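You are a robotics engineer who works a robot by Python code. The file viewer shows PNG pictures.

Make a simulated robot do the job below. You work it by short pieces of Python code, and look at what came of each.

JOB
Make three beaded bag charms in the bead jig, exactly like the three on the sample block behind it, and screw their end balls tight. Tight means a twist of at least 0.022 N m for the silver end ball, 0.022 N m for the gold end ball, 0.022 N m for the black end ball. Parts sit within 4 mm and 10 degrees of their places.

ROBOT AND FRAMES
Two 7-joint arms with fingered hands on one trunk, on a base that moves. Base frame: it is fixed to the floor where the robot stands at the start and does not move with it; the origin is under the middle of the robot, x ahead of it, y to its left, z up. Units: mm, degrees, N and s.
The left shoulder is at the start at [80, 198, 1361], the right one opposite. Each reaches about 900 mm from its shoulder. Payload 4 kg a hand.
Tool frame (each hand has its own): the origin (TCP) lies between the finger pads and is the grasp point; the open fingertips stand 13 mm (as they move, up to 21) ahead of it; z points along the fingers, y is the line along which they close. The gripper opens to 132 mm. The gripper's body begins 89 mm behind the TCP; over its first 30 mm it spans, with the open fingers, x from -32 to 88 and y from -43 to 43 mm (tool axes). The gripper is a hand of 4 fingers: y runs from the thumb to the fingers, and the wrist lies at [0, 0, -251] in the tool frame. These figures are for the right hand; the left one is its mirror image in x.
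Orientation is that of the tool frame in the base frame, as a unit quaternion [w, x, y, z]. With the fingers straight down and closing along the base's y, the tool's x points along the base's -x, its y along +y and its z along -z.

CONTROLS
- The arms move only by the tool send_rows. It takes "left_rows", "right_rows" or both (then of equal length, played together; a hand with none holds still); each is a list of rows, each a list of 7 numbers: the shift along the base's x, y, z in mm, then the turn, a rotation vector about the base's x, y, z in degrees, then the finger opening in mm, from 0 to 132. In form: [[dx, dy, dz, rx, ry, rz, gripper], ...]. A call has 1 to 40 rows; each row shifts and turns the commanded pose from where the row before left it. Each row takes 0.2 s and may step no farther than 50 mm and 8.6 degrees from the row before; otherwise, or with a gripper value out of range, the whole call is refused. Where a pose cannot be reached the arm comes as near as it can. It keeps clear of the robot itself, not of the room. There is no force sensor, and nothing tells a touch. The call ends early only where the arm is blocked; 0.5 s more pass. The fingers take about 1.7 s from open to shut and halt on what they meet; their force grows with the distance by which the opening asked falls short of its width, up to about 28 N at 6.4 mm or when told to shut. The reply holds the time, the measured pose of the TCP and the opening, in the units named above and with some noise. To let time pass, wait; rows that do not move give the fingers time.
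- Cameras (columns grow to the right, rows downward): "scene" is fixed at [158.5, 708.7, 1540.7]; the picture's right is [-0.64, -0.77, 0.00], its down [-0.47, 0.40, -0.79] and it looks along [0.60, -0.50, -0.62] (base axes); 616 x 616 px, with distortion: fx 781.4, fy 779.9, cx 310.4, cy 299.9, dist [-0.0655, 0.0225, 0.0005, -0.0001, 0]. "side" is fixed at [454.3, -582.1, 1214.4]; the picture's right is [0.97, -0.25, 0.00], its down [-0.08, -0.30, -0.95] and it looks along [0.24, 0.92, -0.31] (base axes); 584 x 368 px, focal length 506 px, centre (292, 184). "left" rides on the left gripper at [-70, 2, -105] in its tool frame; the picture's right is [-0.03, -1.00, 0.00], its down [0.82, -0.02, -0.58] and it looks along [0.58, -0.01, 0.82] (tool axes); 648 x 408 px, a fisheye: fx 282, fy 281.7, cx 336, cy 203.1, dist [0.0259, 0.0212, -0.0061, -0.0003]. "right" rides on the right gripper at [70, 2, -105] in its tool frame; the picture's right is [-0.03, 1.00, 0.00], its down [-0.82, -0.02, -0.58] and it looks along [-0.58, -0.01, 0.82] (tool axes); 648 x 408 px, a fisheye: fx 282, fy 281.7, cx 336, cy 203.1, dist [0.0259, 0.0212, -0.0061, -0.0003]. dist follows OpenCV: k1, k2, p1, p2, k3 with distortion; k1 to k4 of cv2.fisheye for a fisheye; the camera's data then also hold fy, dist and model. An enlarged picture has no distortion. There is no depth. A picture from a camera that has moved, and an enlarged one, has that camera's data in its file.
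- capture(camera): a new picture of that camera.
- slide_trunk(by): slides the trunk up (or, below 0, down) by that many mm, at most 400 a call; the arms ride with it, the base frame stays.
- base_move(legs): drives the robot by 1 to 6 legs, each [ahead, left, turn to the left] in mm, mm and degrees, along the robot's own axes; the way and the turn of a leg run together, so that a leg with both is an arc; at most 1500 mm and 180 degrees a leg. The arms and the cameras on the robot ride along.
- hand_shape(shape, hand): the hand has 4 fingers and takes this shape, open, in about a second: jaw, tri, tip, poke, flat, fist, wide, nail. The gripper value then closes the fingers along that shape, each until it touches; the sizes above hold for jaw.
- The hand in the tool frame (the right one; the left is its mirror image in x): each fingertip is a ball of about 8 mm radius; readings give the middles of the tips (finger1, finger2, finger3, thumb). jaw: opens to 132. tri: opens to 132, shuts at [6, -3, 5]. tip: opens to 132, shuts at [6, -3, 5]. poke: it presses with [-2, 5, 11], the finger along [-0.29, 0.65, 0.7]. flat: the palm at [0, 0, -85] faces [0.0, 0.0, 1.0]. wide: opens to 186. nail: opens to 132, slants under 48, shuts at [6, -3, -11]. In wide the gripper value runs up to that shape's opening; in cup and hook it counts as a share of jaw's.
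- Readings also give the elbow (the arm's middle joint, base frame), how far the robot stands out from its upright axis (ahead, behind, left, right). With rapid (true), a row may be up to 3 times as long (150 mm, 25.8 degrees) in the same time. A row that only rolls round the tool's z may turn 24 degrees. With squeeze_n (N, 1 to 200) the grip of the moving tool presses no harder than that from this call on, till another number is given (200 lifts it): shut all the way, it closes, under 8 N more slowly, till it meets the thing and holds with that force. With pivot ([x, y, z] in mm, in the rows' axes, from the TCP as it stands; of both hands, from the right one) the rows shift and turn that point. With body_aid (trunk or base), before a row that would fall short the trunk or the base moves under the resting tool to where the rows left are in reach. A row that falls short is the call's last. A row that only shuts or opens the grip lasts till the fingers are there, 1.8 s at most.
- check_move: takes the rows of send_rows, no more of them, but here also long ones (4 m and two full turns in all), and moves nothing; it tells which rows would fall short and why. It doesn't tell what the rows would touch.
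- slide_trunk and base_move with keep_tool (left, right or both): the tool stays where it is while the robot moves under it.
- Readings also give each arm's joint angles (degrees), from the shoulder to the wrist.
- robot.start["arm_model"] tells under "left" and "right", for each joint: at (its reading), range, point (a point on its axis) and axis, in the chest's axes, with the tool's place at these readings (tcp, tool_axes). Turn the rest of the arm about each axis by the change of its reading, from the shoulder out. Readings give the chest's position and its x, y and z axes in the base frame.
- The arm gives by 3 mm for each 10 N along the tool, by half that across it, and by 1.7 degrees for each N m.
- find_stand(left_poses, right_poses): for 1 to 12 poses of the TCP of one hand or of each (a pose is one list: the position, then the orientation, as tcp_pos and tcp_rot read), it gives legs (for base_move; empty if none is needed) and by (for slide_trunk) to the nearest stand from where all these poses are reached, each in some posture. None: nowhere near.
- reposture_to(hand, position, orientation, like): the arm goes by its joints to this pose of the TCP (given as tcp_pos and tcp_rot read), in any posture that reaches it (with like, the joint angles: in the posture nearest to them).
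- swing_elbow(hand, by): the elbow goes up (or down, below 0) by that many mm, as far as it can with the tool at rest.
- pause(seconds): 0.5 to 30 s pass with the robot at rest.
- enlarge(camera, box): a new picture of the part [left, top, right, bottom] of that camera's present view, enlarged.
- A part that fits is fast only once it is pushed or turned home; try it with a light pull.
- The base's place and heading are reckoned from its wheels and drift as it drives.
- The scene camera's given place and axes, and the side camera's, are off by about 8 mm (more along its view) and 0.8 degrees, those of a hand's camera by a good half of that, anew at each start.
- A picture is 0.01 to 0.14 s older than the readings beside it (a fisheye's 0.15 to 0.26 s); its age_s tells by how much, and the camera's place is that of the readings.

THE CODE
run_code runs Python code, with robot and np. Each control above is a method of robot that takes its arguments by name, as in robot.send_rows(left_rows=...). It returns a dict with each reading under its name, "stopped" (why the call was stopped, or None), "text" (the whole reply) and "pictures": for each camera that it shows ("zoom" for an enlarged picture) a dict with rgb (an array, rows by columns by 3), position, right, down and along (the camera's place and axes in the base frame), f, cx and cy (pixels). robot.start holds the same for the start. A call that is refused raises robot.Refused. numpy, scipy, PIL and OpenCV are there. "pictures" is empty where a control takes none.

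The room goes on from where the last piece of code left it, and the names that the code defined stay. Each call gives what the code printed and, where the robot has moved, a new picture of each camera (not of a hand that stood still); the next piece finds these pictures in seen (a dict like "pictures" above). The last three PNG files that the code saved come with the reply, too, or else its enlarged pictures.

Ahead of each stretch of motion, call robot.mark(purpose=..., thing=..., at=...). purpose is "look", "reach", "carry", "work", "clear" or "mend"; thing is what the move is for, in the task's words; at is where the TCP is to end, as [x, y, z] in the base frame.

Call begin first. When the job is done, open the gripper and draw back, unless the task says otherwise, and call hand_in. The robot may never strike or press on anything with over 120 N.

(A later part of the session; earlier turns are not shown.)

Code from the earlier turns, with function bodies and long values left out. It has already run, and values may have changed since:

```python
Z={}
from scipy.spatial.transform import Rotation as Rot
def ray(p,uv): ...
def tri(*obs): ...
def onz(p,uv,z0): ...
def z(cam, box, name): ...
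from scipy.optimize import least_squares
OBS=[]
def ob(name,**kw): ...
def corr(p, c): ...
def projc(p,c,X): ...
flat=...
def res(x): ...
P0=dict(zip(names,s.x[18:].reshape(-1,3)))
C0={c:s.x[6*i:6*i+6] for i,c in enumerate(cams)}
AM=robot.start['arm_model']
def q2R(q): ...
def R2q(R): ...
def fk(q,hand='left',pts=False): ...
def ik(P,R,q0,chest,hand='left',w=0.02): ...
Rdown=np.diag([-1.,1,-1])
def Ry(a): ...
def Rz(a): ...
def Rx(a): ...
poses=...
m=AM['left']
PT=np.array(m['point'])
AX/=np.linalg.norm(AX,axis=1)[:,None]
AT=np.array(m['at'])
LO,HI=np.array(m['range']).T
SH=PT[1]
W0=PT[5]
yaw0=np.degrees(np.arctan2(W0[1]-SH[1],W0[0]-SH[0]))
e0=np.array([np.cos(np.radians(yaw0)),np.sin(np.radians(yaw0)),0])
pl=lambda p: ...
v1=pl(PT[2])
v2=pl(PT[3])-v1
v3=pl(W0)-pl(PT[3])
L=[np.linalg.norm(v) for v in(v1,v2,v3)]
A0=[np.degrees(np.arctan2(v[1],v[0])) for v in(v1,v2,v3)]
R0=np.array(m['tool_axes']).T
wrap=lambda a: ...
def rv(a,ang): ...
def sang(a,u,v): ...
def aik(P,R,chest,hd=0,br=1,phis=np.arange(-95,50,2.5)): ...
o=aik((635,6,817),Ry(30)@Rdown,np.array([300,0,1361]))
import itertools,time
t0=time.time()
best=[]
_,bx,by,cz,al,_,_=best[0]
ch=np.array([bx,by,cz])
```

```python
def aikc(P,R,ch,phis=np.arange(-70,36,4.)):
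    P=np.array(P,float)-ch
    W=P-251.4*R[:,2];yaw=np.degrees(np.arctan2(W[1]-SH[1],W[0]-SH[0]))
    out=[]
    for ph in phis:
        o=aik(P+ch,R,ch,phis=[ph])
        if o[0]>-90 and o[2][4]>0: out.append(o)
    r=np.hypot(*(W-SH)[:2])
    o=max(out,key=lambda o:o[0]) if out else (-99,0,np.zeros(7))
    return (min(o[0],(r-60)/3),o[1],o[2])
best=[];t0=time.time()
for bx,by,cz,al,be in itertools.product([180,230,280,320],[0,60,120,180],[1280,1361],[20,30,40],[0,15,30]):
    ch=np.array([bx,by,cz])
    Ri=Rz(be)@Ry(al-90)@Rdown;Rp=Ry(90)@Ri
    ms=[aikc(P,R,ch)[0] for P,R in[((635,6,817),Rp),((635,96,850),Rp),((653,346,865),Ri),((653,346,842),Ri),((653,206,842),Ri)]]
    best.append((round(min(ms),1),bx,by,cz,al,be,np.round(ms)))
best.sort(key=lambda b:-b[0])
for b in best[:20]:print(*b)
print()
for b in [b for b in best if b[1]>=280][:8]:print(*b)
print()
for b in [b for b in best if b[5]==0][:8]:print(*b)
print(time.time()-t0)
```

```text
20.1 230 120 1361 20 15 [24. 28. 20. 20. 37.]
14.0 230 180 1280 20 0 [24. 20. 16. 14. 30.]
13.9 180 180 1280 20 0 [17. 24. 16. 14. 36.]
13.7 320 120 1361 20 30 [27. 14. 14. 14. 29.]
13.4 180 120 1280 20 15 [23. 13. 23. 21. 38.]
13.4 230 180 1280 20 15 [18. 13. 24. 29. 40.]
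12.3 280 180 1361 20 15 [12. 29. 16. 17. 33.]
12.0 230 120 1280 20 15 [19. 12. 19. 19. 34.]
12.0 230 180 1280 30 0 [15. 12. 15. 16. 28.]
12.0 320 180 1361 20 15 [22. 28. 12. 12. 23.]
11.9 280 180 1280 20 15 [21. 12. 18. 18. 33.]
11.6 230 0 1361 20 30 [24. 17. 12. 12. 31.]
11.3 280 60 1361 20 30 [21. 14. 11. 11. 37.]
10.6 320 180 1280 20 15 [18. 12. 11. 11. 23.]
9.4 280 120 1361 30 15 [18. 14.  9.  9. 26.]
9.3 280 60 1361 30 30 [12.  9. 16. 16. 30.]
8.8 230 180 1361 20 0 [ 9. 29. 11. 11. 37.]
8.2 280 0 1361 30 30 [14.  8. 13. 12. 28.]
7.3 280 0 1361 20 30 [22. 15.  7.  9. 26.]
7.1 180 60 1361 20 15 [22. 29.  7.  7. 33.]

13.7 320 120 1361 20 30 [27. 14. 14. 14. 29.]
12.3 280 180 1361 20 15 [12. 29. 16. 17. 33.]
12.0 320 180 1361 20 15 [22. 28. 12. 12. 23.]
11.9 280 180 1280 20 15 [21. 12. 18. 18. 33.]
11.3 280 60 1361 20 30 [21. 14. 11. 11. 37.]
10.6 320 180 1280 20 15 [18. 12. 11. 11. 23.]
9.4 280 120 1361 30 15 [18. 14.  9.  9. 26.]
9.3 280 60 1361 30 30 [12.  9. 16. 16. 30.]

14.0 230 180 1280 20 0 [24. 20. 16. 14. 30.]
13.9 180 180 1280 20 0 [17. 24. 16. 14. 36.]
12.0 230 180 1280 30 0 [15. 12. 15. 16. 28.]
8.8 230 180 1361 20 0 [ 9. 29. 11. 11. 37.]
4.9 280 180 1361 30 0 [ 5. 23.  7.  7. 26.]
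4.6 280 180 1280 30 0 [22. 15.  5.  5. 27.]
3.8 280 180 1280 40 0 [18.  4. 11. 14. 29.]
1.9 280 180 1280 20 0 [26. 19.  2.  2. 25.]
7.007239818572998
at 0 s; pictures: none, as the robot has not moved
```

```python
def show(r,keys=('clock','left_tcp_pos','left_tcp_rot','left_opening','left_fingertips','left_joint angles','chest position','stopped')):
    print({k:r.get(k) for k in keys})
robot.mark(purpose='reach',thing='silver pin',at=[635,6,817])
r=robot.hand_shape(shape='tip',hand='left');show(r)
for i in range(6):
    c=robot.capture(camera='left');p=c['pictures']['left'];print(p['position'],p['along']*100,p['right']*100)
print(c['text'])
```

```text
{'clock': 0.9, 'left_tcp_pos': [345.2, 177.2, 1010.4], 'left_tcp_rot': [0.0, 0.0, 1.0, 0.0], 'left_opening': 132.0, 'left_fingertips': [[-18.8, 73.7, 5.2], [17.5, 73.3, 4.4], [17.5, -73.2, 4.7], [-18.3, -74.5, 4.9]], 'left_joint angles': [-4.6, -59.3, 92.7, 83.8, 108.9, 160.6, -156.5], 'chest position': [1.0, 1.5, 1361.1], 'stopped': None}
[ 412.5  178.4 1115.6] [-57.86  -1.62 -81.55] [  2.66 -99.97   0.09]
[ 412.5  178.4 1115.6] [-57.86  -1.62 -81.55] [  2.66 -99.97   0.09]
[ 412.5  178.4 1115.6] [-57.86  -1.62 -81.55] [  2.66 -99.97   0.09]
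[ 412.5  178.4 1115.6] [-57.86  -1.62 -81.55] [  2.66 -99.97   0.09]
[ 412.5  178.4 1115.6] [-57.86  -1.62 -81.55] [  2.66 -99.97   0.09]
[ 412.5  178.4 1115.6] [-57.86  -1.62 -81.55] [  2.66 -99.97   0.09]
taken
at 1 s; pictures: scene, side
```

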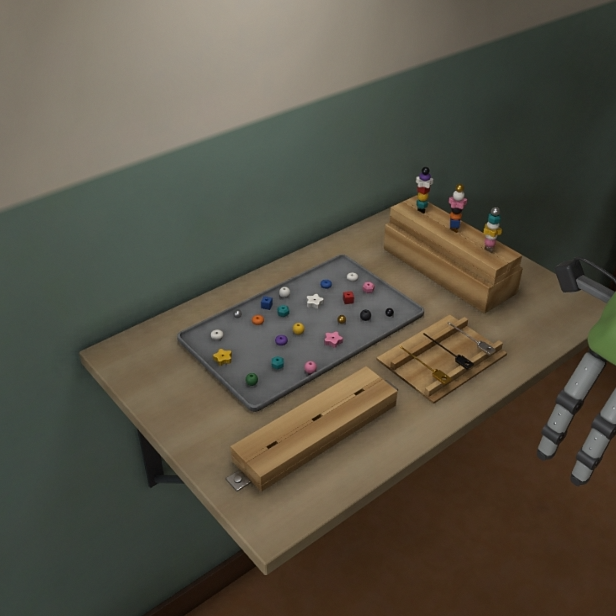

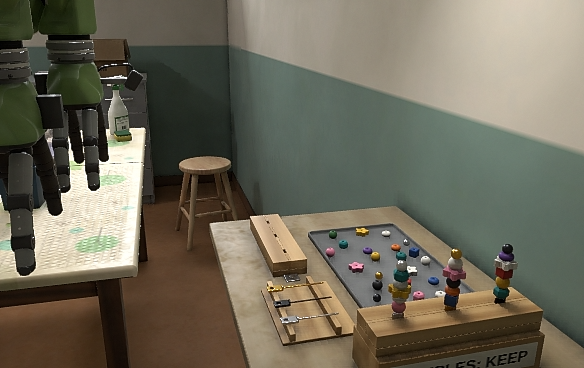

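```python
from scipy.spatial.transform import Slerp
S=r
def pose(r=None,hand='left'):
    r=r or S
    return np.array(r[hand+'_tcp_pos']),q2R(r[hand+'_tcp_rot'])
def mkrows(P,R,g,wps,vmax=40.,wmax=7.5,ease=True,rnd=0.35,nmin=1):
    """wps: list of (P,R,g); corners rounded; returns rows"""
    Ps=[np.array(P,float)]+[np.array(w[0],float) for w in wps];Rs=[R]+[w[1] for w in wps];gs=[g]+[w[2] for w in wps]
    vm=[w[3] if len(w)>3 else vmax for w in wps]
    T=[0.]
    for i in range(len(wps)):
        T.append(T[-1]+max(np.linalg.norm(Ps[i+1]-Ps[i])/vm[i],np.degrees(Rot.from_matrix(Rs[i+1]@Rs[i].T).magnitude())/wmax,1e-3))
    T=np.array(T);Ps=np.array(Ps);sl=Slerp(T,Rot.from_matrix(np.array(Rs)))
    ramp=min(1.5,T[-1]) if ease else 0
    n=max(nmin,int(np.ceil(T[-1]+ramp-1e-6)))
    u=np.linspace(0,1,400);a=max(ramp/(T[-1]+ramp),1e-6) if ease else 1e-6
    vel=np.minimum(1,np.minimum(u/a,(1-u)/a)+1e-9);cum=np.r_[0,np.cumsum((vel[1:]+vel[:-1])/2)];cum/=cum[-1]
    ts=np.interp(np.arange(1,n+1)/n,u,cum)*T[-1]
    rows=[];Pp=Ps[0];Rp=R
    for k,t in enumerate(ts):
        t=min(t,T[-1]);w=min(rnd*2,t,T[-1]-t)
        tt=np.linspace(t-w,t+w,9)
        Pn=np.array([np.interp(tt,T,Ps[:,j]).mean() for j in range(3)]);Rn=sl(t).as_matrix()
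        rows.append([float(v) for v in np.r_[Pn-Pp,np.degrees(Rot.from_matrix(Rn@Rp.T).as_rotvec()),np.interp(t,T,gs)]]);Pp=Pn;Rp=Rn
    return rows
PL,RL=pose();PR,RR=pose(hand='right')
rr=mkrows(PR,RR,132,[((290,-280,1011),RR,132),((190,-410,1011),RR,132),((90,-450,1011),RR,132)],nmin=14)
lr=mkrows(PL,RL,132,[((450,60,1000),RL,30)],nmin=len(rr))
print(len(rr),len(lr))
print(robot.check_move(left_rows=lr,right_rows=rr)['text'])
```

```text
14 14
right hand would fall short: row 4, 6, 7, 8, 9, 10, 11, 12, 13, 14 (row 4: joint 2, 6 at its end (1 is at the shoulder); short by 20.0 mm and 0.0 degrees; another posture of the arm reaches the last pose; with body_aid the robot looks for a place from which the rows are in reach)
left fingertips at the last pose, as now bent (base frame): [[468.0, 133.0, 996.0], [432.0, 133.0, 996.0], [432.0, -15.0, 996.0], [468.0, -15.0, 996.0]]
right fingertips at the last pose, as now bent (base frame): [[71.0, -376.0, 1006.0], [107.0, -376.0, 1006.0], [107.0, -524.0, 1006.0], [71.0, -524.0, 1006.0]]
at 1 s; pictures: scene, side
```

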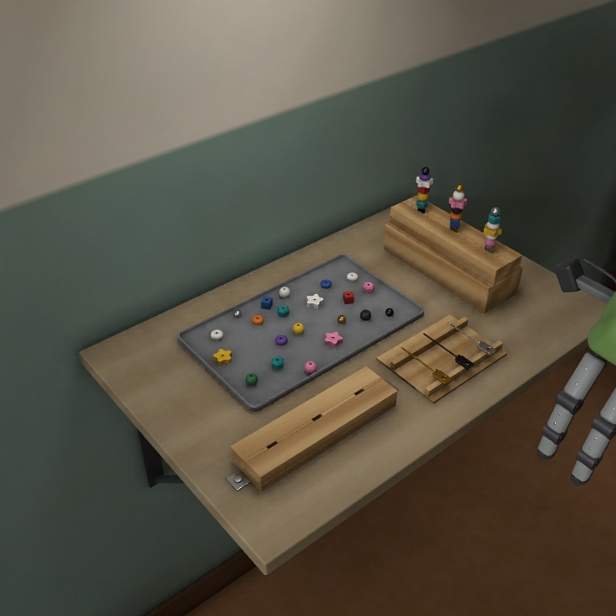

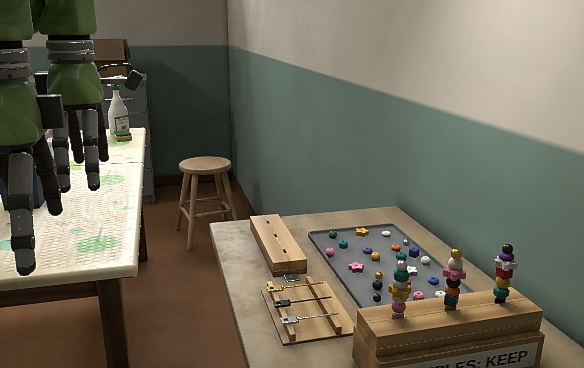

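```python
arc=[((79+280*np.cos(np.radians(a)),-198+280*np.sin(np.radians(a)),zz),RR,132) for a,zz in zip(np.linspace(20,-88,8),np.linspace(1000,960,8))]
rr=mkrows(PR,RR,132,arc,vmax=45)
lr=mkrows(PL,RL,132,[((450,60,1000),RL,30)],nmin=len(rr))
t=robot.check_move(left_rows=lr,right_rows=rr)['text'];print(len(rr),t[:300])
if 'short' not in t:
    robot.mark(purpose='reach',thing='silver pin (idle right hand goes to the side)',at=[635,6,817])
    S=robot.send_rows(left_rows=lr,right_rows=rr);show(S)
    print(S['right_tcp_pos'],S['right_joint angles'],S['stands out'])
```

```text
15 right hand would fall short: row 6, 7, 8, 9, 10, 11, 12, 13, 14, 15 (row 6: the arm would meet the robot's body; short by 43.0 mm and 0.0 degrees; another posture of the arm reaches the last pose; with body_aid the robot looks for a place from which the rows are in reach)
left fingertips at the last
at 1 s; pictures: scene, side
```

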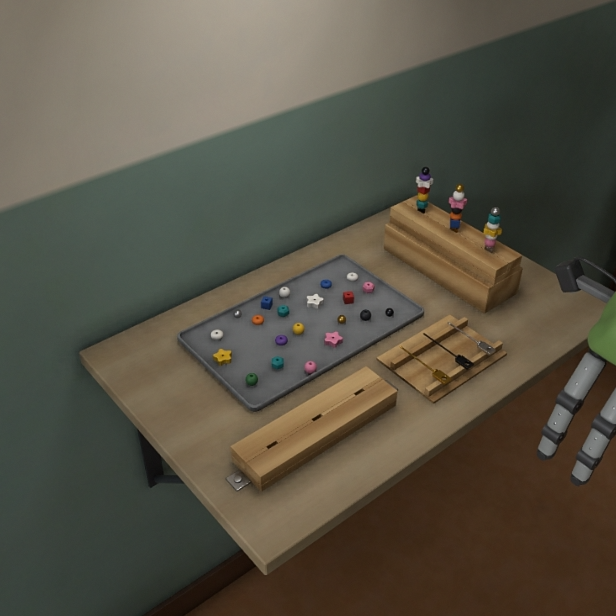

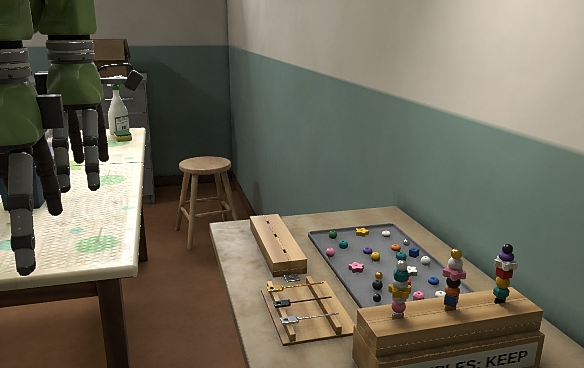

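```python
cands={
'a':[((330,-170,900),RR,132),((250,-330,720),RR,132),((170,-400,640),RR,132)],
'b':[((330,-170,880),RR,132),((270,-280,680),RR,132),((200,-320,580),RR,132)],
'c':[((400,-200,960),RR,132),((350,-480,900),RR,132),((110,-580,860),RR,132)],
'd':[((330,-170,860),RR,132),((260,-330,660),RR,132),((130,-420,600),RR,132)],
}
for k,w in cands.items():
    rr=mkrows(PR,RR,132,w,vmax=46)
    print(k,len(rr),robot.check_move(right_rows=rr)['text'][:230])
```

```text
a 14 right hand would fall short: row 7 (row 7: the arm would meet the robot's body; short by 28.0 mm and 0.0 degrees; another posture of the arm reaches the last pose; with body_aid the robot looks for a place from which the rows are 
b 14 right hand would fall short: row 8 (row 8: the arm would meet the robot's body; short by 21.0 mm and 0.0 degrees; another posture of the arm reaches the last pose; with body_aid the robot looks for a place from which the rows are 
c 18 right hand would fall short: row 6 (row 6: the arm would meet the robot's body; short by 18.0 mm and 0.0 degrees; another posture of the arm reaches the last pose; with body_aid the robot looks for a place from which the rows are 
d 16 right hand would fall short: row 8 (row 8: the arm would meet the robot's body; short by 30.0 mm and 0.0 degrees; another posture of the arm reaches the last pose; with body_aid the robot looks for a place from which the rows are
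at 1 s; pictures: scene, side
```

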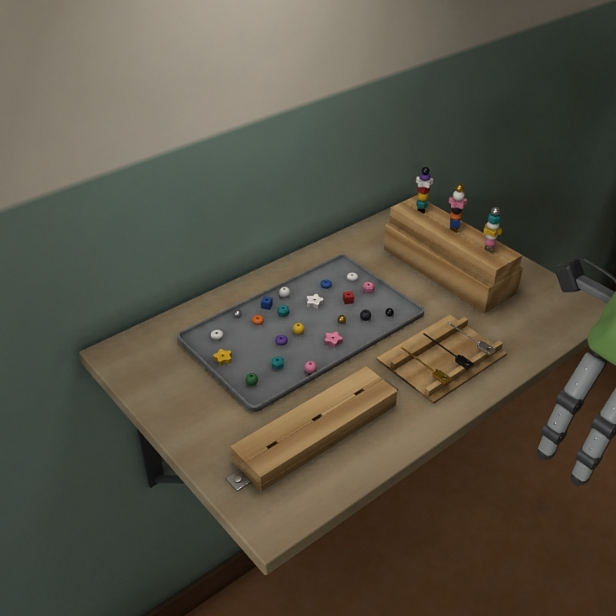

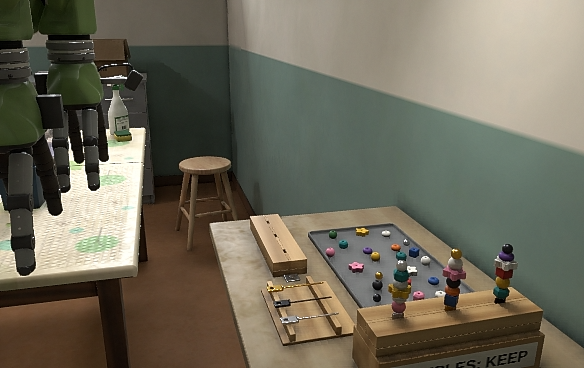

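```python
cands={
'a':[((290,-170,850),RR,132),((220,-215,660),RR,132),((175,-240,560),RR,132)],
'b':[((290,-150,850),RR,132),((220,-190,660),RR,132),((170,-200,560),RR,132)],
}
for k,w in cands.items():
    rr=mkrows(PR,RR,132,w,vmax=44)
    lr=mkrows(PL,RL,132,[((450,60,1000),RL,30)],nmin=len(rr))
    t=robot.check_move(left_rows=lr,right_rows=rr)['text'];print(k,len(rr),t[:230])
    if 'short' not in t:
        robot.mark(purpose='reach',thing='silver pin (idle right arm hangs down out of the way)',at=[635,6,817])
        S=robot.send_rows(left_rows=lr,right_rows=rr);show(S)
        print(S['right_tcp_pos'],S['right_joint angles'],S['right_elbow'],S['stands out']);break
```

```text
a 14 right hand would fall short: row 11, 12, 13, 14 (row 11: the arm would meet the robot's body; short by 21.0 mm and 0.0 degrees; another posture of the arm reaches the last pose; with body_aid the robot looks for a place from which
b 14 right hand would fall short: row 14 (row 14: joint 5 at its end (1 is at the shoulder); short by 10.0 mm and 0.0 degrees; another posture of the arm reaches the last pose; with body_aid the robot looks for a place from which the r
at 1 s; pictures: scene, side
```

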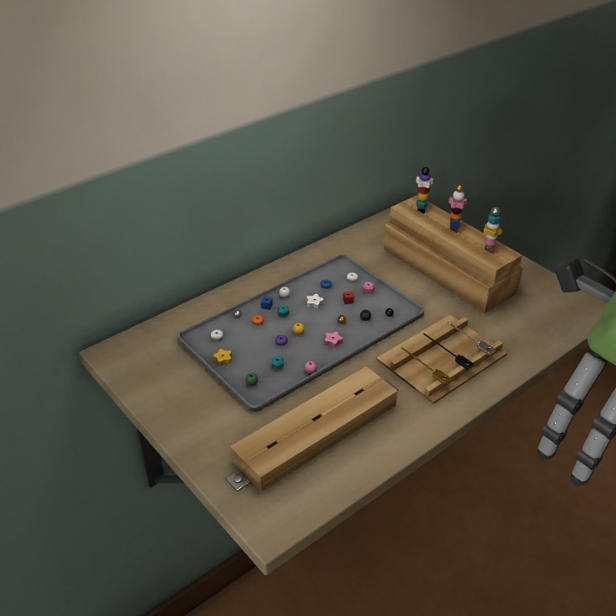

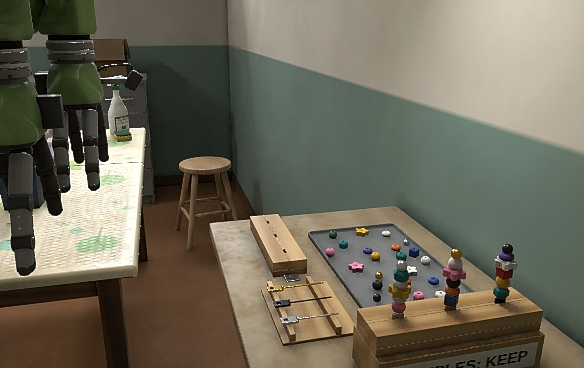

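```python
def cpic(p,c):
    o,R=corr(p,c);q=dict(p);q['position']=o;q['right'],q['down'],q['along']=R.T;return q
sc=cpic(robot.start['pictures']['scene'],C0['scene'])
print('table corners',onz(sc,(266,566),798.5),onz(sc,(80,354),798.5),onz(sc,(580,342),798.5))
for end in[(165,-195,625),(175,-190,650)]:
    rr=mkrows(PR,RR,132,[((285,-145,860),RR,132),((215,-180,700),RR,132),(end,RR,132)],vmax=42)
    lr=mkrows(PL,RL,132,[((450,60,1000),RL,30)],nmin=len(rr))
    t=robot.check_move(left_rows=lr,right_rows=rr)['text'];print(len(rr),t[:230])
    if 'short' not in t:
        robot.mark(purpose='reach',thing='silver pin (idle right arm hangs down out of the way)',at=[635,6,817])
        S=robot.send_rows(left_rows=lr,right_rows=rr);show(S)
        print(S['right_tcp_pos'],S['right_joint angles'],S['right_elbow'],S['stands out']);break
```

```text
table corners [540.7 440.4 798.5] [974.12 441.27 798.5 ] [ 544.17 -127.92  798.5 ]
13 every row is in reach
left fingertips at the last pose, as now bent (base frame): [[468.0, 133.0, 996.0], [432.0, 133.0, 996.0], [432.0, -15.0, 996.0], [468.0, -15.0, 996.0]]
right fingertips at the last pose, as now bent (base fr
{'clock': 4.6, 'left_tcp_pos': [449.2, 59.4, 1000.3], 'left_tcp_rot': [0.0, 0.0, 1.0, 0.0], 'left_opening': 30.9, 'left_fingertips': [[-18.3, 22.6, 4.6], [17.7, 22.7, 5.1], [18.0, -22.7, 5.0], [-17.8, -22.9, 5.2]], 'left_joint angles': [-20.4, -21.5, 82.7, 54.3, 113.8, 155.2, -135.8], 'chest position': [0.8, -0.7, 1358.2], 'stopped': None}
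[165.2, -195.1, 623.3] [-1.6, -39.7, 10.9, 87.3, 161.1, 68.8, 72.7] [-76.2, -198.8, 1065.3] [545.0, 275.0, 289.0, 278.0]
at 5 s; pictures: scene, right, left, side
```

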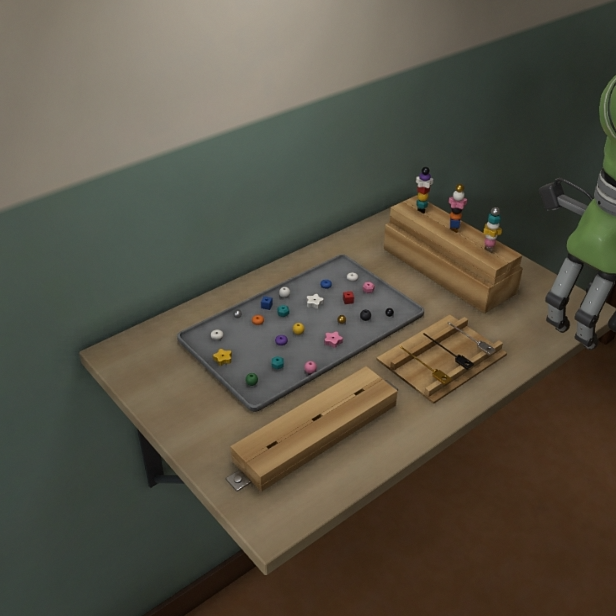

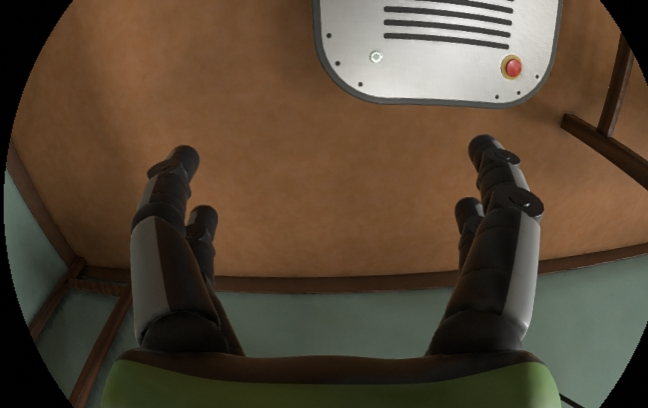

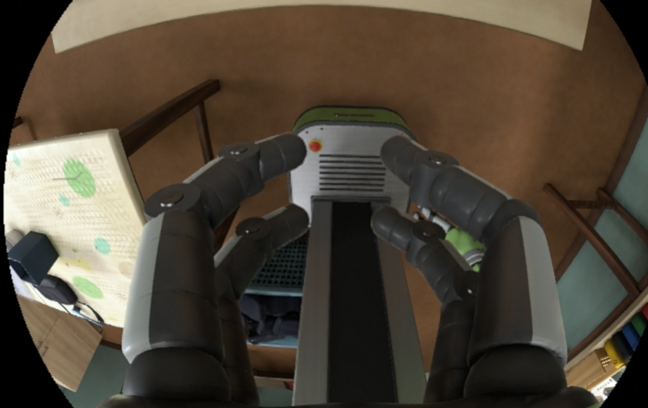

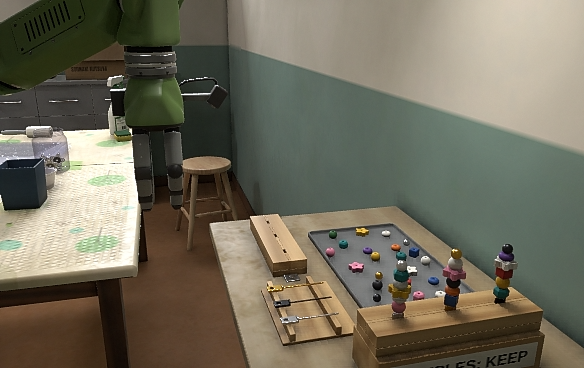

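```python
NEAR=np.array([-18.,0,5]);FAR=np.array([18.,0,5])
def tcp_for(X,R,pt): return np.array(X,float)-R@pt
def aikc(P,R,ch,phis=np.arange(-70,50,4.)):
    W=np.array(P,float)-ch-251.4*R[:,2];out=[]
    for ph in phis:
        o=aik(P,R,ch,phis=[ph])
        if o[0]>-90 and o[2][4]>0:
            mg=o[0]
            if o[2][1]<-30: mg=min(mg,28-o[2][0])
            out.append((mg,o[1],o[2]))
    r=np.hypot(*(W-SH)[:2])
    o=max(out,key=lambda o:o[0]) if out else (-99,0,np.zeros(7))
    return (min(o[0],(r-60)/3),o[1],o[2])
resu=[]
for bx,by in itertools.product([190,220,250,280],[90,130,170]):
    bp=[];bb=[];be_=[]
    for cz in[1240,1300,1358,1410]:
        ch=np.array([bx,by,cz])
        for al,be in itertools.product([20,30],[0,10,20]):
            Ri=Rz(be)@Ry(al-90)@Rdown;Rp=Ry(90)@Ri
            ms=[aikc(tcp_for(P,R,NEAR),R,ch)[0] for P,R in[((658,6,817),Rp),((658,96,850),Rp),((653,346,890),Ri),((653,346,867),Ri),((653,206,867),Ri)]]
            bp.append((round(min(ms)),cz,al,be))
        Rb=Rz(10)@Ry(-35)@Rdown
        ms=[aikc(tcp_for(P,Rb,FAR),Rb,ch)[0] for P in[(893,139,809),(860,31,809),(879,273,809),(741,213,809),(775,81,809),(653,346,925),(653,346,895),(653,206,925)]]
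        bb.append((round(min(ms)),cz,list(np.round(ms))))
        ms=[aikc(tcp_for(P,Rdown,NEAR),Rdown@Rz(0),ch)[0] for P in[(899,223,809),(760,47,809)]]+[aikc(P,Rz(150)@Rdown,ch)[0] for P in[(635,346,915),(635,206,915),(653,364,905)]]
        be_.append((round(min(ms)),cz))
    print(bx,by,'pins',sorted(bp)[::-1][:3],'beads',[b[:2] for b in sorted(bb)[::-1][:2]],'balls',sorted(be_)[::-1][:2])
```

```text
190 90 pins [(10, 1300, 20, 20), (5, 1358, 20, 10), (3, 1300, 20, 10)] beads [(20, 1240), (15, 1300)] balls [(-4, 1240), (-99, 1410)]
190 130 pins [(16, 1300, 20, 10), (7, 1240, 20, 10), (-2, 1240, 20, 20)] beads [(21, 1240), (18, 1300)] balls [(-4, 1240), (-99, 1410)]
190 170 pins [(11, 1300, 20, 0), (11, 1240, 20, 0), (8, 1240, 20, 10)] beads [(24, 1240), (16, 1300)] balls [(-99, 1410), (-99, 1358)]
220 90 pins [(15, 1358, 20, 20), (8, 1410, 20, 10), (7, 1300, 20, 20)] beads [(19, 1240), (16, 1300)] balls [(14, 1300), (-4, 1240)]
220 130 pins [(15, 1358, 20, 10), (13, 1300, 20, 10), (9, 1300, 20, 20)] beads [(23, 1240), (20, 1300)] balls [(14, 1300), (-4, 1240)]
220 170 pins [(16, 1300, 20, 10), (14, 1240, 20, 0), (10, 1300, 20, 0)] beads [(26, 1240), (22, 1300)] balls [(12, 1300), (-4, 1240)]
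250 90 pins [(11, 1358, 20, 20), (6, 1300, 20, 20), (-1, 1300, 30, 20)] beads [(18, 1240), (15, 1300)] balls [(15, 1358), (12, 1300)]
250 130 pins [(8, 1410, 20, 10), (8, 1358, 20, 10), (7, 1300, 20, 20)] beads [(20, 1300), (19, 1240)] balls [(12, 1358), (12, 1300)]
250 170 pins [(14, 1358, 20, 10), (14, 1300, 20, 10), (10, 1300, 30, 0)] beads [(23, 1300), (20, 1358)] balls [(12, 1300), (10, 1358)]
280 90 pins [(6, 1358, 30, 20), (2, 1410, 20, 20), (2, 1358, 20, 20)] beads [(15, 1240), (13, 1300)] balls [(16, 1358), (12, 1300)]
280 130 pins [(10, 1358, 20, 20), (6, 1300, 20, 20), (3, 1358, 30, 10)] beads [(16, 1358), (15, 1300)] balls [(17, 1358), (12, 1300)]
280 170 pins [(7, 1358, 20, 10), (7, 1300, 30, 10), (7, 1300, 20, 20)] beads [(20, 1410), (19, 1358)] balls [(17, 1358), (12, 1300)]
at 5 s; pictures: none, as the robot has not moved
```

```python
p=seen['left']
for nm,uv,zz in[('leg foot',(216,86),0),('stretcher',(205,130),150),('table corner',(117,130),730),('base L',(291,170),250),('base R',(412,170),250),('base front',(350,107),250),('work table L',(57,53),790),('work table R',(583,50),790)]:
    print(nm,onz(p,uv,zz))
p=seen['right']
for nm,uv,zz in[('leg foot',(565,123),0),('base front',(440,105),300),('base R',(316,30),300),('base L',(560,30),300),('wall',(340,290),0)]:
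    print(nm,onz(p,uv,zz))
print(tri((seen['left'],(315,146)),(seen['right'],(512,68))))
```

```text
leg foot [304.56 539.99   0.  ]
stretcher [168.64 546.25 150.  ]
table corner [392.82 421.01 730.  ]
base L [ 50.05 204.42 250.  ]
base R [  62.63 -218.26  250.  ]
base front [277.31  11.29 250.  ]
work table L [539.61 446.04 790.  ]
work table R [ 545.75 -256.39  790.  ]
leg foot [309.79 542.49   0.  ]
base front [209.87 -31.8  300.  ]
base R [  97.12 -222.66  300.  ]
base L [ 56.35 176.2  300.  ]
wall [1057.23 -202.2     0.  ]
(array([141.94, 120.23, 251.8 ]), [0.7, 0.7])
at 5 s; pictures: none, as the robot has not moved
```

```python
robot.mark(purpose='reach',thing='silver pin',at=[640,6,815])
S=robot.base_move(legs=[[230,145,0]]);show(S);print(S['robot x, y, heading'])
S=robot.slide_trunk(by=-40);show(S);print(S['robot x, y, heading'],S['chest axes'])
```

```text
{'clock': 7.1, 'left_tcp_pos': [680.0, 215.4, 1000.7], 'left_tcp_rot': [-0.001, -0.004, 1.0, 0.001], 'left_opening': 31.4, 'left_fingertips': [[-18.3, 22.6, 4.6], [17.7, 22.7, 5.1], [18.0, -22.7, 5.0], [-17.8, -22.9, 5.2]], 'left_joint angles': [-20.4, -21.4, 82.7, 54.2, 113.8, 155.2, -135.8], 'chest position': [232.4, 150.2, 1358.7], 'stopped': None}
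[230.9, 152.2, 0.4]
{'clock': 8.3, 'left_tcp_pos': [679.7, 214.1, 961.0], 'left_tcp_rot': [0.0, -0.004, 1.0, 0.001], 'left_opening': 31.4, 'left_fingertips': [[-18.3, 22.6, 4.6], [17.7, 22.7, 5.1], [18.0, -22.7, 5.0], [-17.8, -22.9, 5.2]], 'left_joint angles': [-20.4, -21.4, 82.6, 54.4, 113.6, 155.4, -136.0], 'chest position': [231.4, 150.5, 1318.9], 'stopped': None}
[230.8, 152.1, 0.3] [[1.0, 0.0096, -0.0006], [-0.0096, 1.0, 0.0003], [0.0006, -0.0003, 1.0]]
at 8 s; pictures: scene, right, left, side
```

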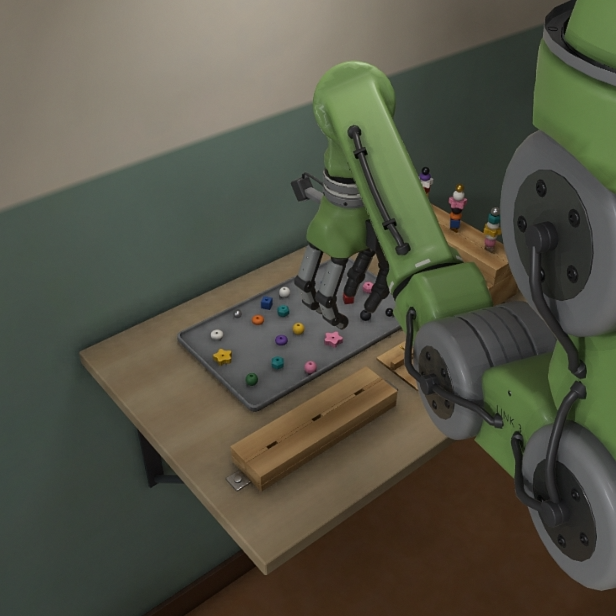

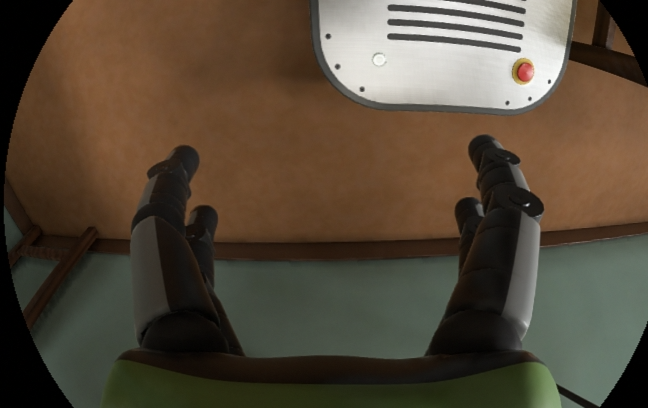

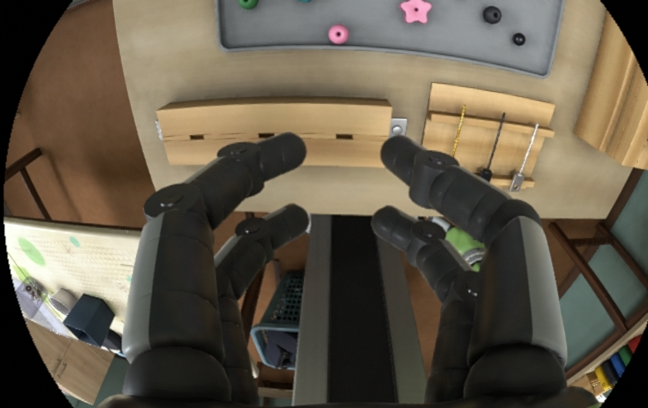

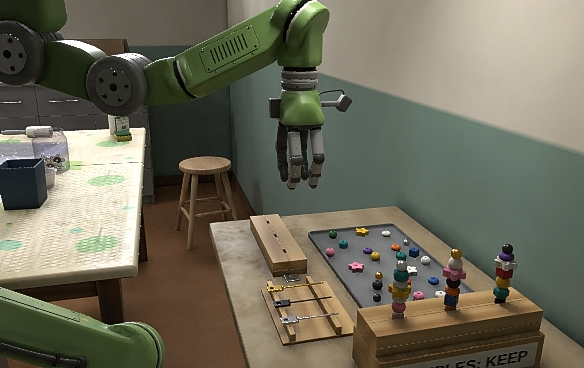

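```python
def camT(p):
    R=np.array([p['right'],p['down'],p['along']],float).T;U,_,Vt=np.linalg.svd(R);return np.array(p['position'],float),U@Vt
for rr_,pp in[(robot.start,robot.start['pictures']['left']),(S,seen['left'])]:
    P,R=pose(rr_);o,Rc=camT(pp);print(R.T@(o-P),(R.T@Rc).ravel().round(4)*100)
P,R=pose(robot.start);o,Rc=camT(robot.start['pictures']['left']);MT=R.T@(o-P);MR=R.T@Rc
STOP={}
def stop(name):
    """record the present standstill"""
    p=robot.capture(camera='left')['pictures']['left'];o,Rc=camT(p);R=Rc@MR.T
    STOP[name]=dict(P=o-R@MT,R=R,tips=np.array(S['left_fingertips']),full=p)
    global CUR;CUR=name
    return STOP[name]
_z=z
def z(cam,box,name):
    p=_z(cam,box,name);p['stop']=CUR;return p
stop('a')
z('left',[255,105,435,245],'la_tips')
z('scene',[295,245,398,348],'sa_tips')
z('side',[255,140,352,201],'da_tips');
```

```text
[ -67.3    1.2 -105.2] [ -2.66  81.52  57.86 -99.96  -2.12  -1.62  -0.09 -57.88  81.55]
[ -67.92    1.77 -104.8 ] [ -2.8   81.52  57.84 -99.96  -2.09  -1.89  -0.33 -57.87  81.55]
at 8 s; pictures: la_tips.png, sa_tips.png, da_tips.png
```

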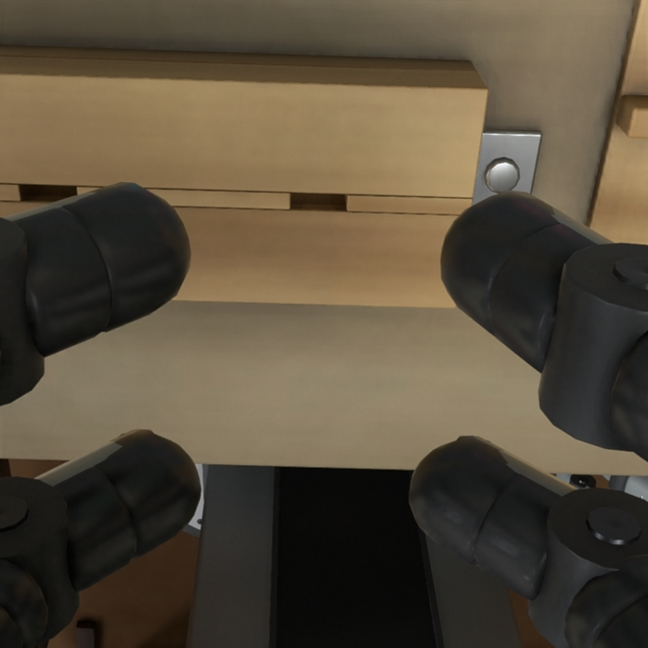

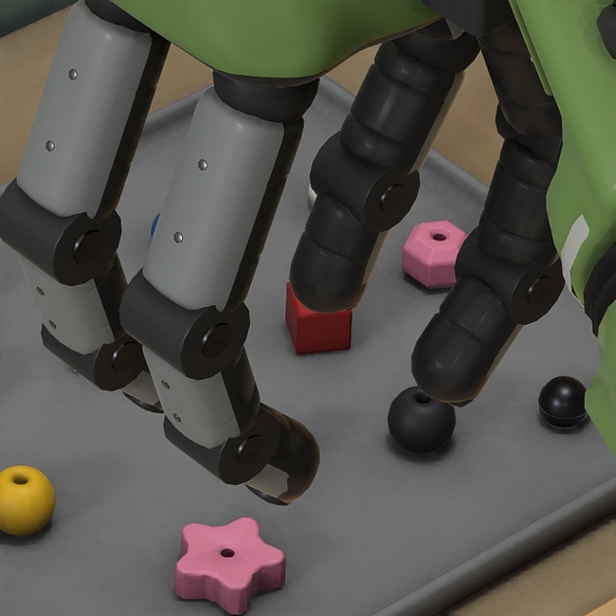

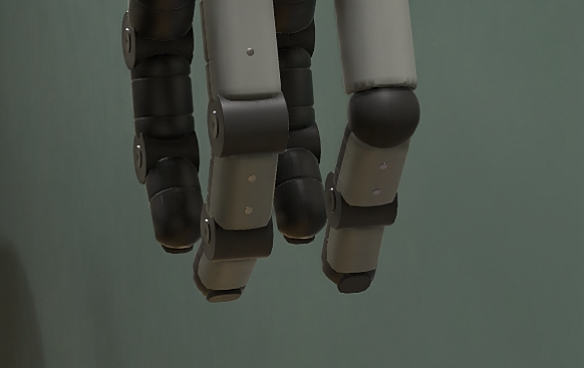

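```python
z('left',[150,70,300,180],'la_jigL')
z('left',[300,0,440,160],'la_jigR')
z('left',[420,0,570,200],'la_rack');
```

```text
at 8 s; pictures: la_jigL.png, la_jigR.png, la_rack.png
```

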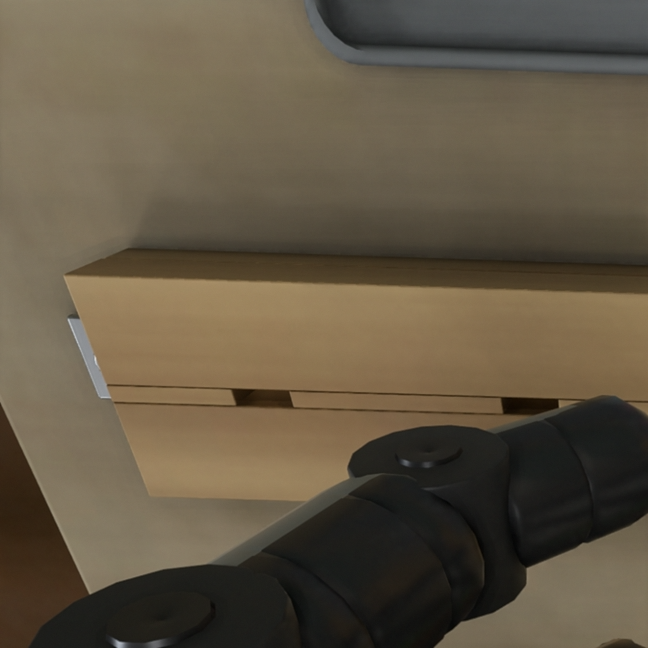

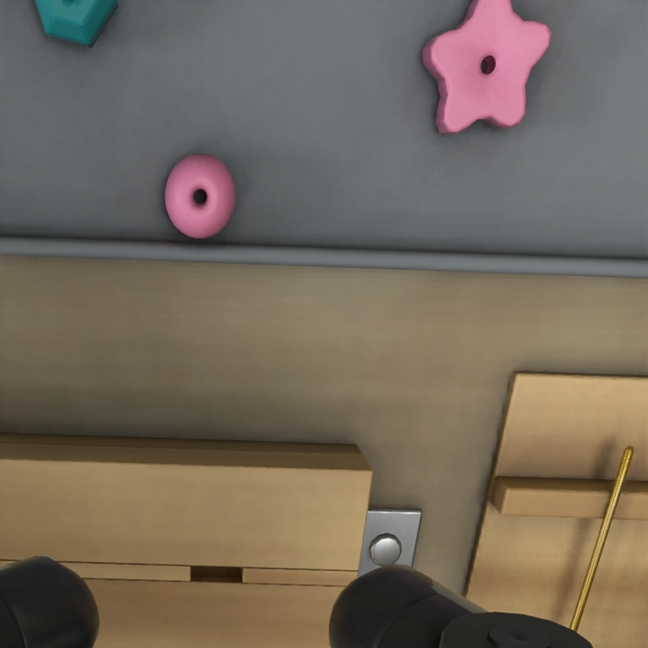

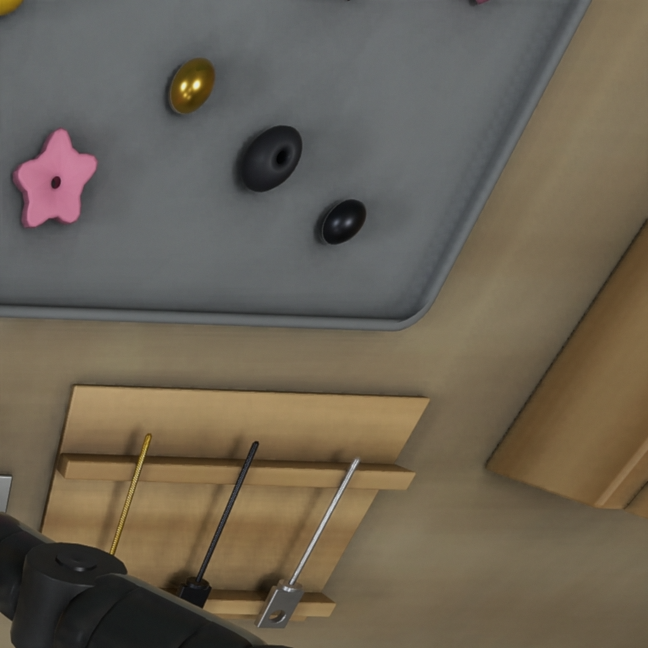

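```python
OBS=[o for o in OBS if Z[o[1]]['cam']!='right']
for k in Z:
    Z[k].setdefault('stop',None)
ob('jigc2',la_jigL=(64,275));ob('jigc1',la_jigL=(150,496));ob('slot1',la_jigL=(263,398));ob('slot2',la_jigL=(531,406))
ob('jigc3',la_tips=(487,89),la_jigR=(373,470));ob('slot3',la_tips=(318,201.5),la_jigR=(217,574.5))
ob('pball',la_jigR=(200,196));ob('pstar',la_jigR=(488,64),la_rack=(56,182),sa_tips=(227,552));ob('gtip',la_jigR=(630,447),la_rack=(149,433))
ob('gold',la_rack=(191,86));ob('kball',la_rack=(270,158),sa_tips=(421,420));ob('black',la_rack=(343,222),sa_tips=(564,402))
ob('ktip',la_rack=(256,441));ob('stip',la_rack=(358,458));ob('shole',la_rack=(277,616));ob('frail_b',la_rack=(416,472));ob('frail_a',la_rack=(407,489))
ob('phex',sa_tips=(438,237))
OBS=[o for o in OBS if o[0] not in('red','wstar','wdon2')]
# tool-fixed points: name starts with T:
TOBS=[('a',0,'la_tips',125,250),('a',3,'la_tips',506,260),('a',1,'la_tips',147,484),('a',2,'la_tips',462,489),
      ('a',2,'sa_tips',452,362),('a',3,'sa_tips',330,273),('a',1,'sa_tips',279,462),
      ('a',1,'da_tips',173,220),('a',0,'da_tips',300,212),('a',2,'da_tips',222,266),('a',3,'da_tips',350,258)]
TIPN=lambda g:np.array([[-18,g/2+7.5,5],[18,g/2+7.5,5],[18,-g/2-7.5,5],[-18,-g/2-7.5,5]],float)
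STOP['a']['tips']=TIPN(30.5)
def rvm(v): return Rot.from_rotvec(np.radians(v)).as_matrix()
CAL=dict(scene=C0['scene'].copy(),side=C0['side'].copy(),left=np.zeros(6));SC={};PTS=dict(P0)
def toolpose(st,SCx=None):
    d=(SC if SCx is None else SCx).get(st,np.zeros(6));return STOP[st]['P']+d[:3],rvm(d[3:])@STOP[st]['R']
def campose(p,CALx=None,SCx=None):
    C=CAL if CALx is None else CALx
    if p['cam']=='left':
        P,R=toolpose(p['stop'],SCx);c=C['left'];return P+R@(MT+MR@c[:3]),R@MR@rvm(c[3:])
    if '_T' not in p:p['_T']=camT(p)
    o,R=p['_T'];c=C[p['cam']];return o+R@c[:3],R@rvm(c[3:])
def pj(p,X,T=None):
    o,R=T or campose(p);q=(np.asarray(X,float)-o)@R
    return np.stack([p['cx']+p['f']*q[...,0]/q[...,2],p['cy']+p['f']*q[...,1]/q[...,2]],-1)
def cp(k):
    p=Z[k] if isinstance(k,str) else k;o,R=campose(p);q=dict(p);q['position']=o;q['right'],q['down'],q['along']=R.T;return q
def tr(**kw): return tri(*[(cp(k),v) for k,v in kw.items()])
def ba(verbose=True,sp=0.4,sr=0.08):
    global CAL,SC,PTS
    from scipy.sparse import lil_matrix
    names=[n for n in sorted(set(o[0] for o in OBS)) if sum(o[0]==n for o in OBS)>1]
    O=[o for o in OBS if o[0] in names]
    sts=sorted(set([Z[o[1]]['stop'] for o in O if Z[o[1]]['cam']=='left']+[t[0] for t in TOBS]))
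    cams=['scene','side','left'];n0=18+6*len(sts)
    X0=np.array([PTS[n] if n in PTS else tri(*[(cp(o[1]),o[2:]) for o in O if o[0]==n])[0] for n in names])
    pics=set([o[1] for o in O]+[t[2] for t in TOBS])
    def un(x): return {c:x[6*i:6*i+6] for i,c in enumerate(cams)},{s:x[18+6*i:24+6*i] for i,s in enumerate(sts)},dict(zip(names,x[n0:].reshape(-1,3)))
    def res(x):
        C,SCx,X=un(x);T={k:campose(Z[k],C,SCx) for k in pics};r=[]
        for n,k,u,v in O: r+=list((pj(Z[k],X[n],T[k])-(u,v))/(1.0 if Z[k]['cam']!='left' else 1.5))
        for st,i,k,u,v in TOBS:
            P,R=toolpose(st,SCx);r+=list((pj(Z[k],P+R@STOP[st]['tips'][i],T[k])-(u,v))/(2.0 if Z[k]['cam']!='left' else 3.))
        for c in cams: r+=list(C[c]/(np.array([9,9,12,.7,.7,.7]) if c!='left' else np.array([3,3,4,.35,.35,.35])))
        for s in sts: r+=list(SCx[s]/np.array([sp]*3+[sr]*3))
        for g in flat:
            zz=np.array([X[n][2] for n in g if n in X]);r+=list((zz-zz.mean())/.15)
        return np.array(r)
    x0=np.r_[np.concatenate([CAL[c] for c in cams]),np.concatenate([SC.get(s,np.zeros(6)) for s in sts]),X0.ravel()]
    s=least_squares(res,x0,loss='soft_l1',max_nfev=40,x_scale='jac')
    CAL,SCn,X=un(s.x);SC.update(SCn);PTS.update(X)
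    if verbose:
        print(CAL);print(SCn)
        rr=s.fun[:2*(len(O)+len(TOBS))].reshape(-1,2)
        print('rms',np.sqrt((rr**2).mean()),[(o[:3] if i>=len(O) else o[:2],rr[i].round(1)) for i,o in enumerate(O+TOBS) if np.abs(rr[i]).max()>2.2])
ba()
for n in ['slot1','slot2','slot3','jigc1','jigc2','jigc3','jigc4','jigc4b','gtip','ktip','stip','ghole','khole','shole','frail_a','frail_b','frail_a0','pball','gold']:print(n,PTS[n])
```

```text
{'scene': array([ 4.62,  3.21,  5.69, -0.36, -0.16, -0.53]), 'side': array([ 5.05,  0.85, 15.25,  0.07,  0.37, -0.08]), 'left': array([-2.56, -2.45,  4.96,  0.16, -0.41,  0.05])}
{'a': array([-0.01, -0.  ,  0.01, -0.  , -0.01, -0.01])}
rms 0.5709494596333186 [(('slot2', 's_jig'), array([2.3, 0.4])), (('a', 1, 'sa_tips'), array([ 0.2, -2.4])), (('a', 1, 'da_tips'), array([3.4, 0.5]))]
slot1 [654.62 347.61 828.72]
slot2 [654.77 278.47 828.7 ]
slot3 [654.84 209.48 828.71]
jigc1 [625.24 386.18 828.7 ]
jigc2 [683.78 386.43 828.65]
jigc3 [684.12 170.08 828.68]
jigc4 [625.47 170.68 828.64]
jigc4b [625.47 169.67 802.36]
gtip [690.41 101.13 820.27]
ktip [688.99  56.63 820.07]
stip [683.93  12.27 820.28]
ghole [608.21 100.96 822.35]
khole [608.2   56.92 822.35]
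shole [608.13  12.51 822.38]
frail_a [670.48 -17.19 818.77]
frail_b [677.97 -17.03 818.44]
frail_a0 [670.01 -17.86 807.45]
pball [741.6  217.15 812.98]
gold [792.18 117.15 810.84]
at 8 s; pictures: none, as the robot has not moved
```

```python
CMD=dict(P=STOP['a']['P'].copy(),R=STOP['a']['R'].copy(),g=30.)
NS=[0]
def send(rows,sq=None,quiet=False,**kw):
    global S
    if sq is not None: kw['squeeze_n']=sq
    S=robot.send_rows(left_rows=rows,**kw)
    piv=kw.get('pivot')
    for r_ in rows:
        CMD['P']=CMD['P']+r_[:3];CMD['R']=rvm(r_[3:6])@CMD['R'];CMD['g']=r_[6]
    NS[0]+=1;st=stop('p%d'%NS[0])
    if not quiet:
        print(CUR,'n',len(rows),'t',S['clock'],'stopped',S['stopped'],'P',st['P'],'P-cmd',st['P']-CMD['P'],'rd-P',np.array(S['left_tcp_pos'])-st['P'],'dR',np.degrees(Rot.from_matrix(st['R']@CMD['R'].T).as_rotvec()),'open',S['left_opening'],'q',np.round(S['left_joint angles']),'chest z',S['chest position'][2])
        if 'short' in S['text']: print(S['text'][:400])
    return S
def plan(wps,**kw): return mkrows(CMD['P'],CMD['R'],CMD['g'],wps,**kw)
def chk(rows):
    t=robot.check_move(left_rows=rows)['text'].split('\n')[0]
    if 'every row' not in t: print('CHECK:',t[:400])
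    return 'every row' in t
def go(wps,sq=None,check=True,**kw):
    rows=plan(wps,**kw)
    if check and not chk(rows): raise RuntimeError('not in reach')
    return send(rows,sq)
AL,BE=22,10
Rins=Rz(BE)@Ry(AL-90)@Rdown;Rpick=Ry(90)@Rins
G=np.array([659.,10,818.5])
H=tcp_for(G,Rpick,NEAR)-45*Rpick[:,2]
print(H,Rpick[:,2])
robot.mark(purpose='reach',thing='silver pin',at=list(tcp_for(G,Rpick,NEAR)))
go([(H+[5,40,35],rvm(np.degrees(Rot.from_matrix(Rpick@CMD['R'].T).as_rotvec())*.85)@CMD['R'],22),(H,Rpick,20)])
```

```text
[661.04   0.78 870.8 ] [-0.37  0.16 -0.91]
p1 n 8 t 10.4 stopped None P [658.97   0.49 869.73] P-cmd [-2.07 -0.28 -1.06] rd-P [-0.17 -0.79  2.57] dR [ 0.28  0.12 -0.15] open 20.0 q [-42.  47.  19.  17. 137. 135. -97.] chest z 1322.8
at 10 s; pictures: scene, left, side
```

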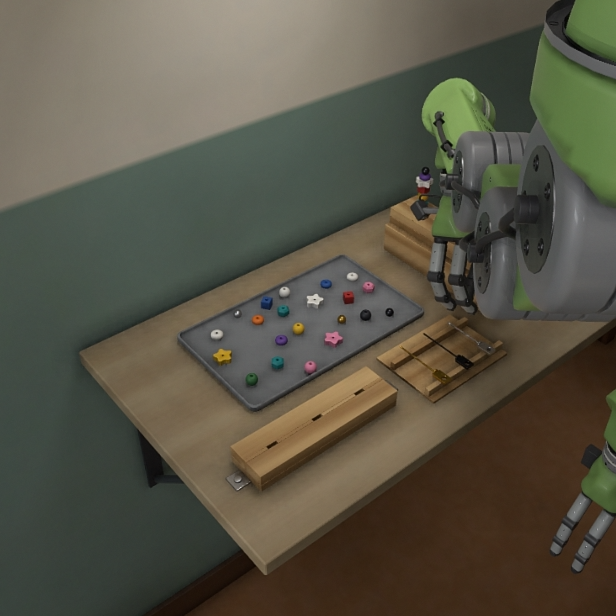

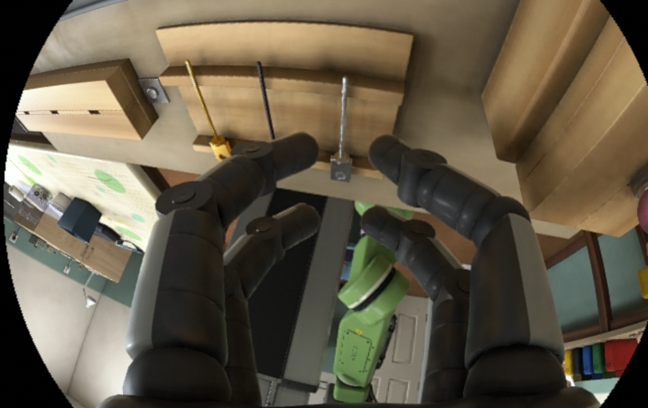

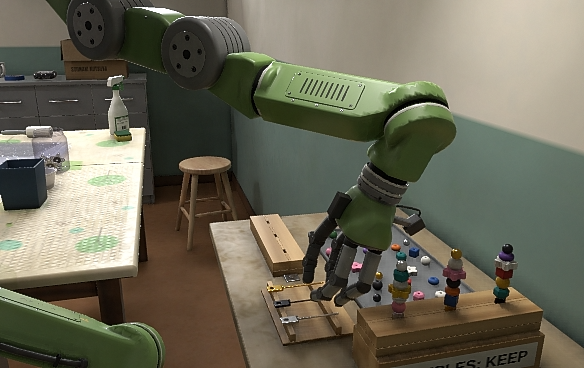

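```python
print(S['left_fingertips'])
z('side',[280,215,420,345],'d1_hand')
z('left',[290,60,410,250],'l1_pin')
z('scene',[420,255,523,358],'s1_tips');
```

```text
[[-18.1, 18.1, 5.1], [17.8, 19.0, 5.4], [18.0, -18.2, 4.7], [-18.2, -17.7, 5.2]]
at 10 s; pictures: d1_hand.png, l1_pin.png, s1_tips.png
```

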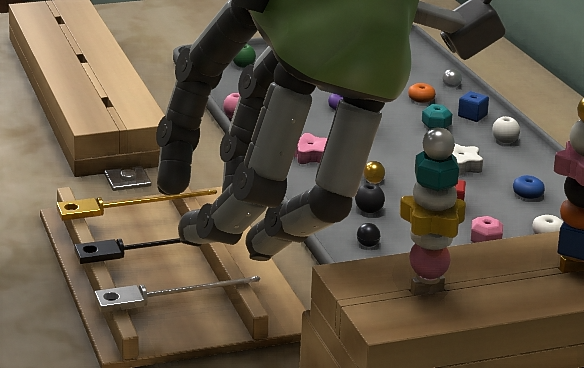

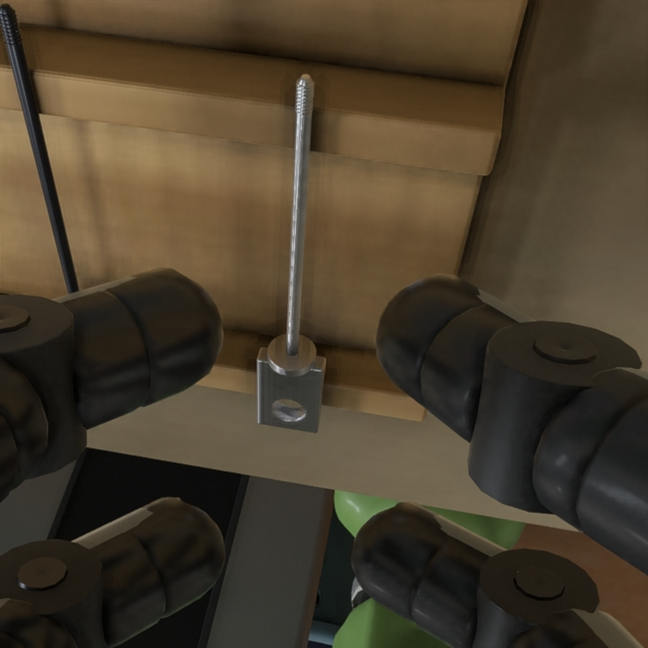

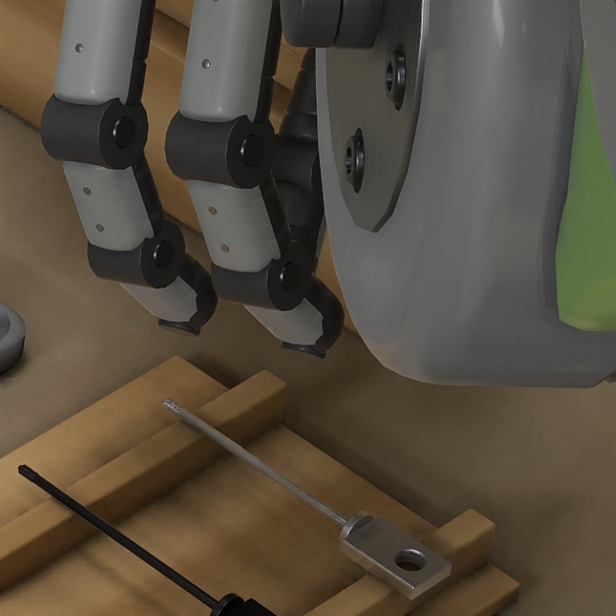

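```python
z('left',[140,10,300,180],'l1_rack')
z('left',[15,45,175,150],'l1_jig')
z('scene',[380,240,540,330],'s1_block');
```

```text
at 10 s; pictures: l1_rack.png, l1_jig.png, s1_block.png
```

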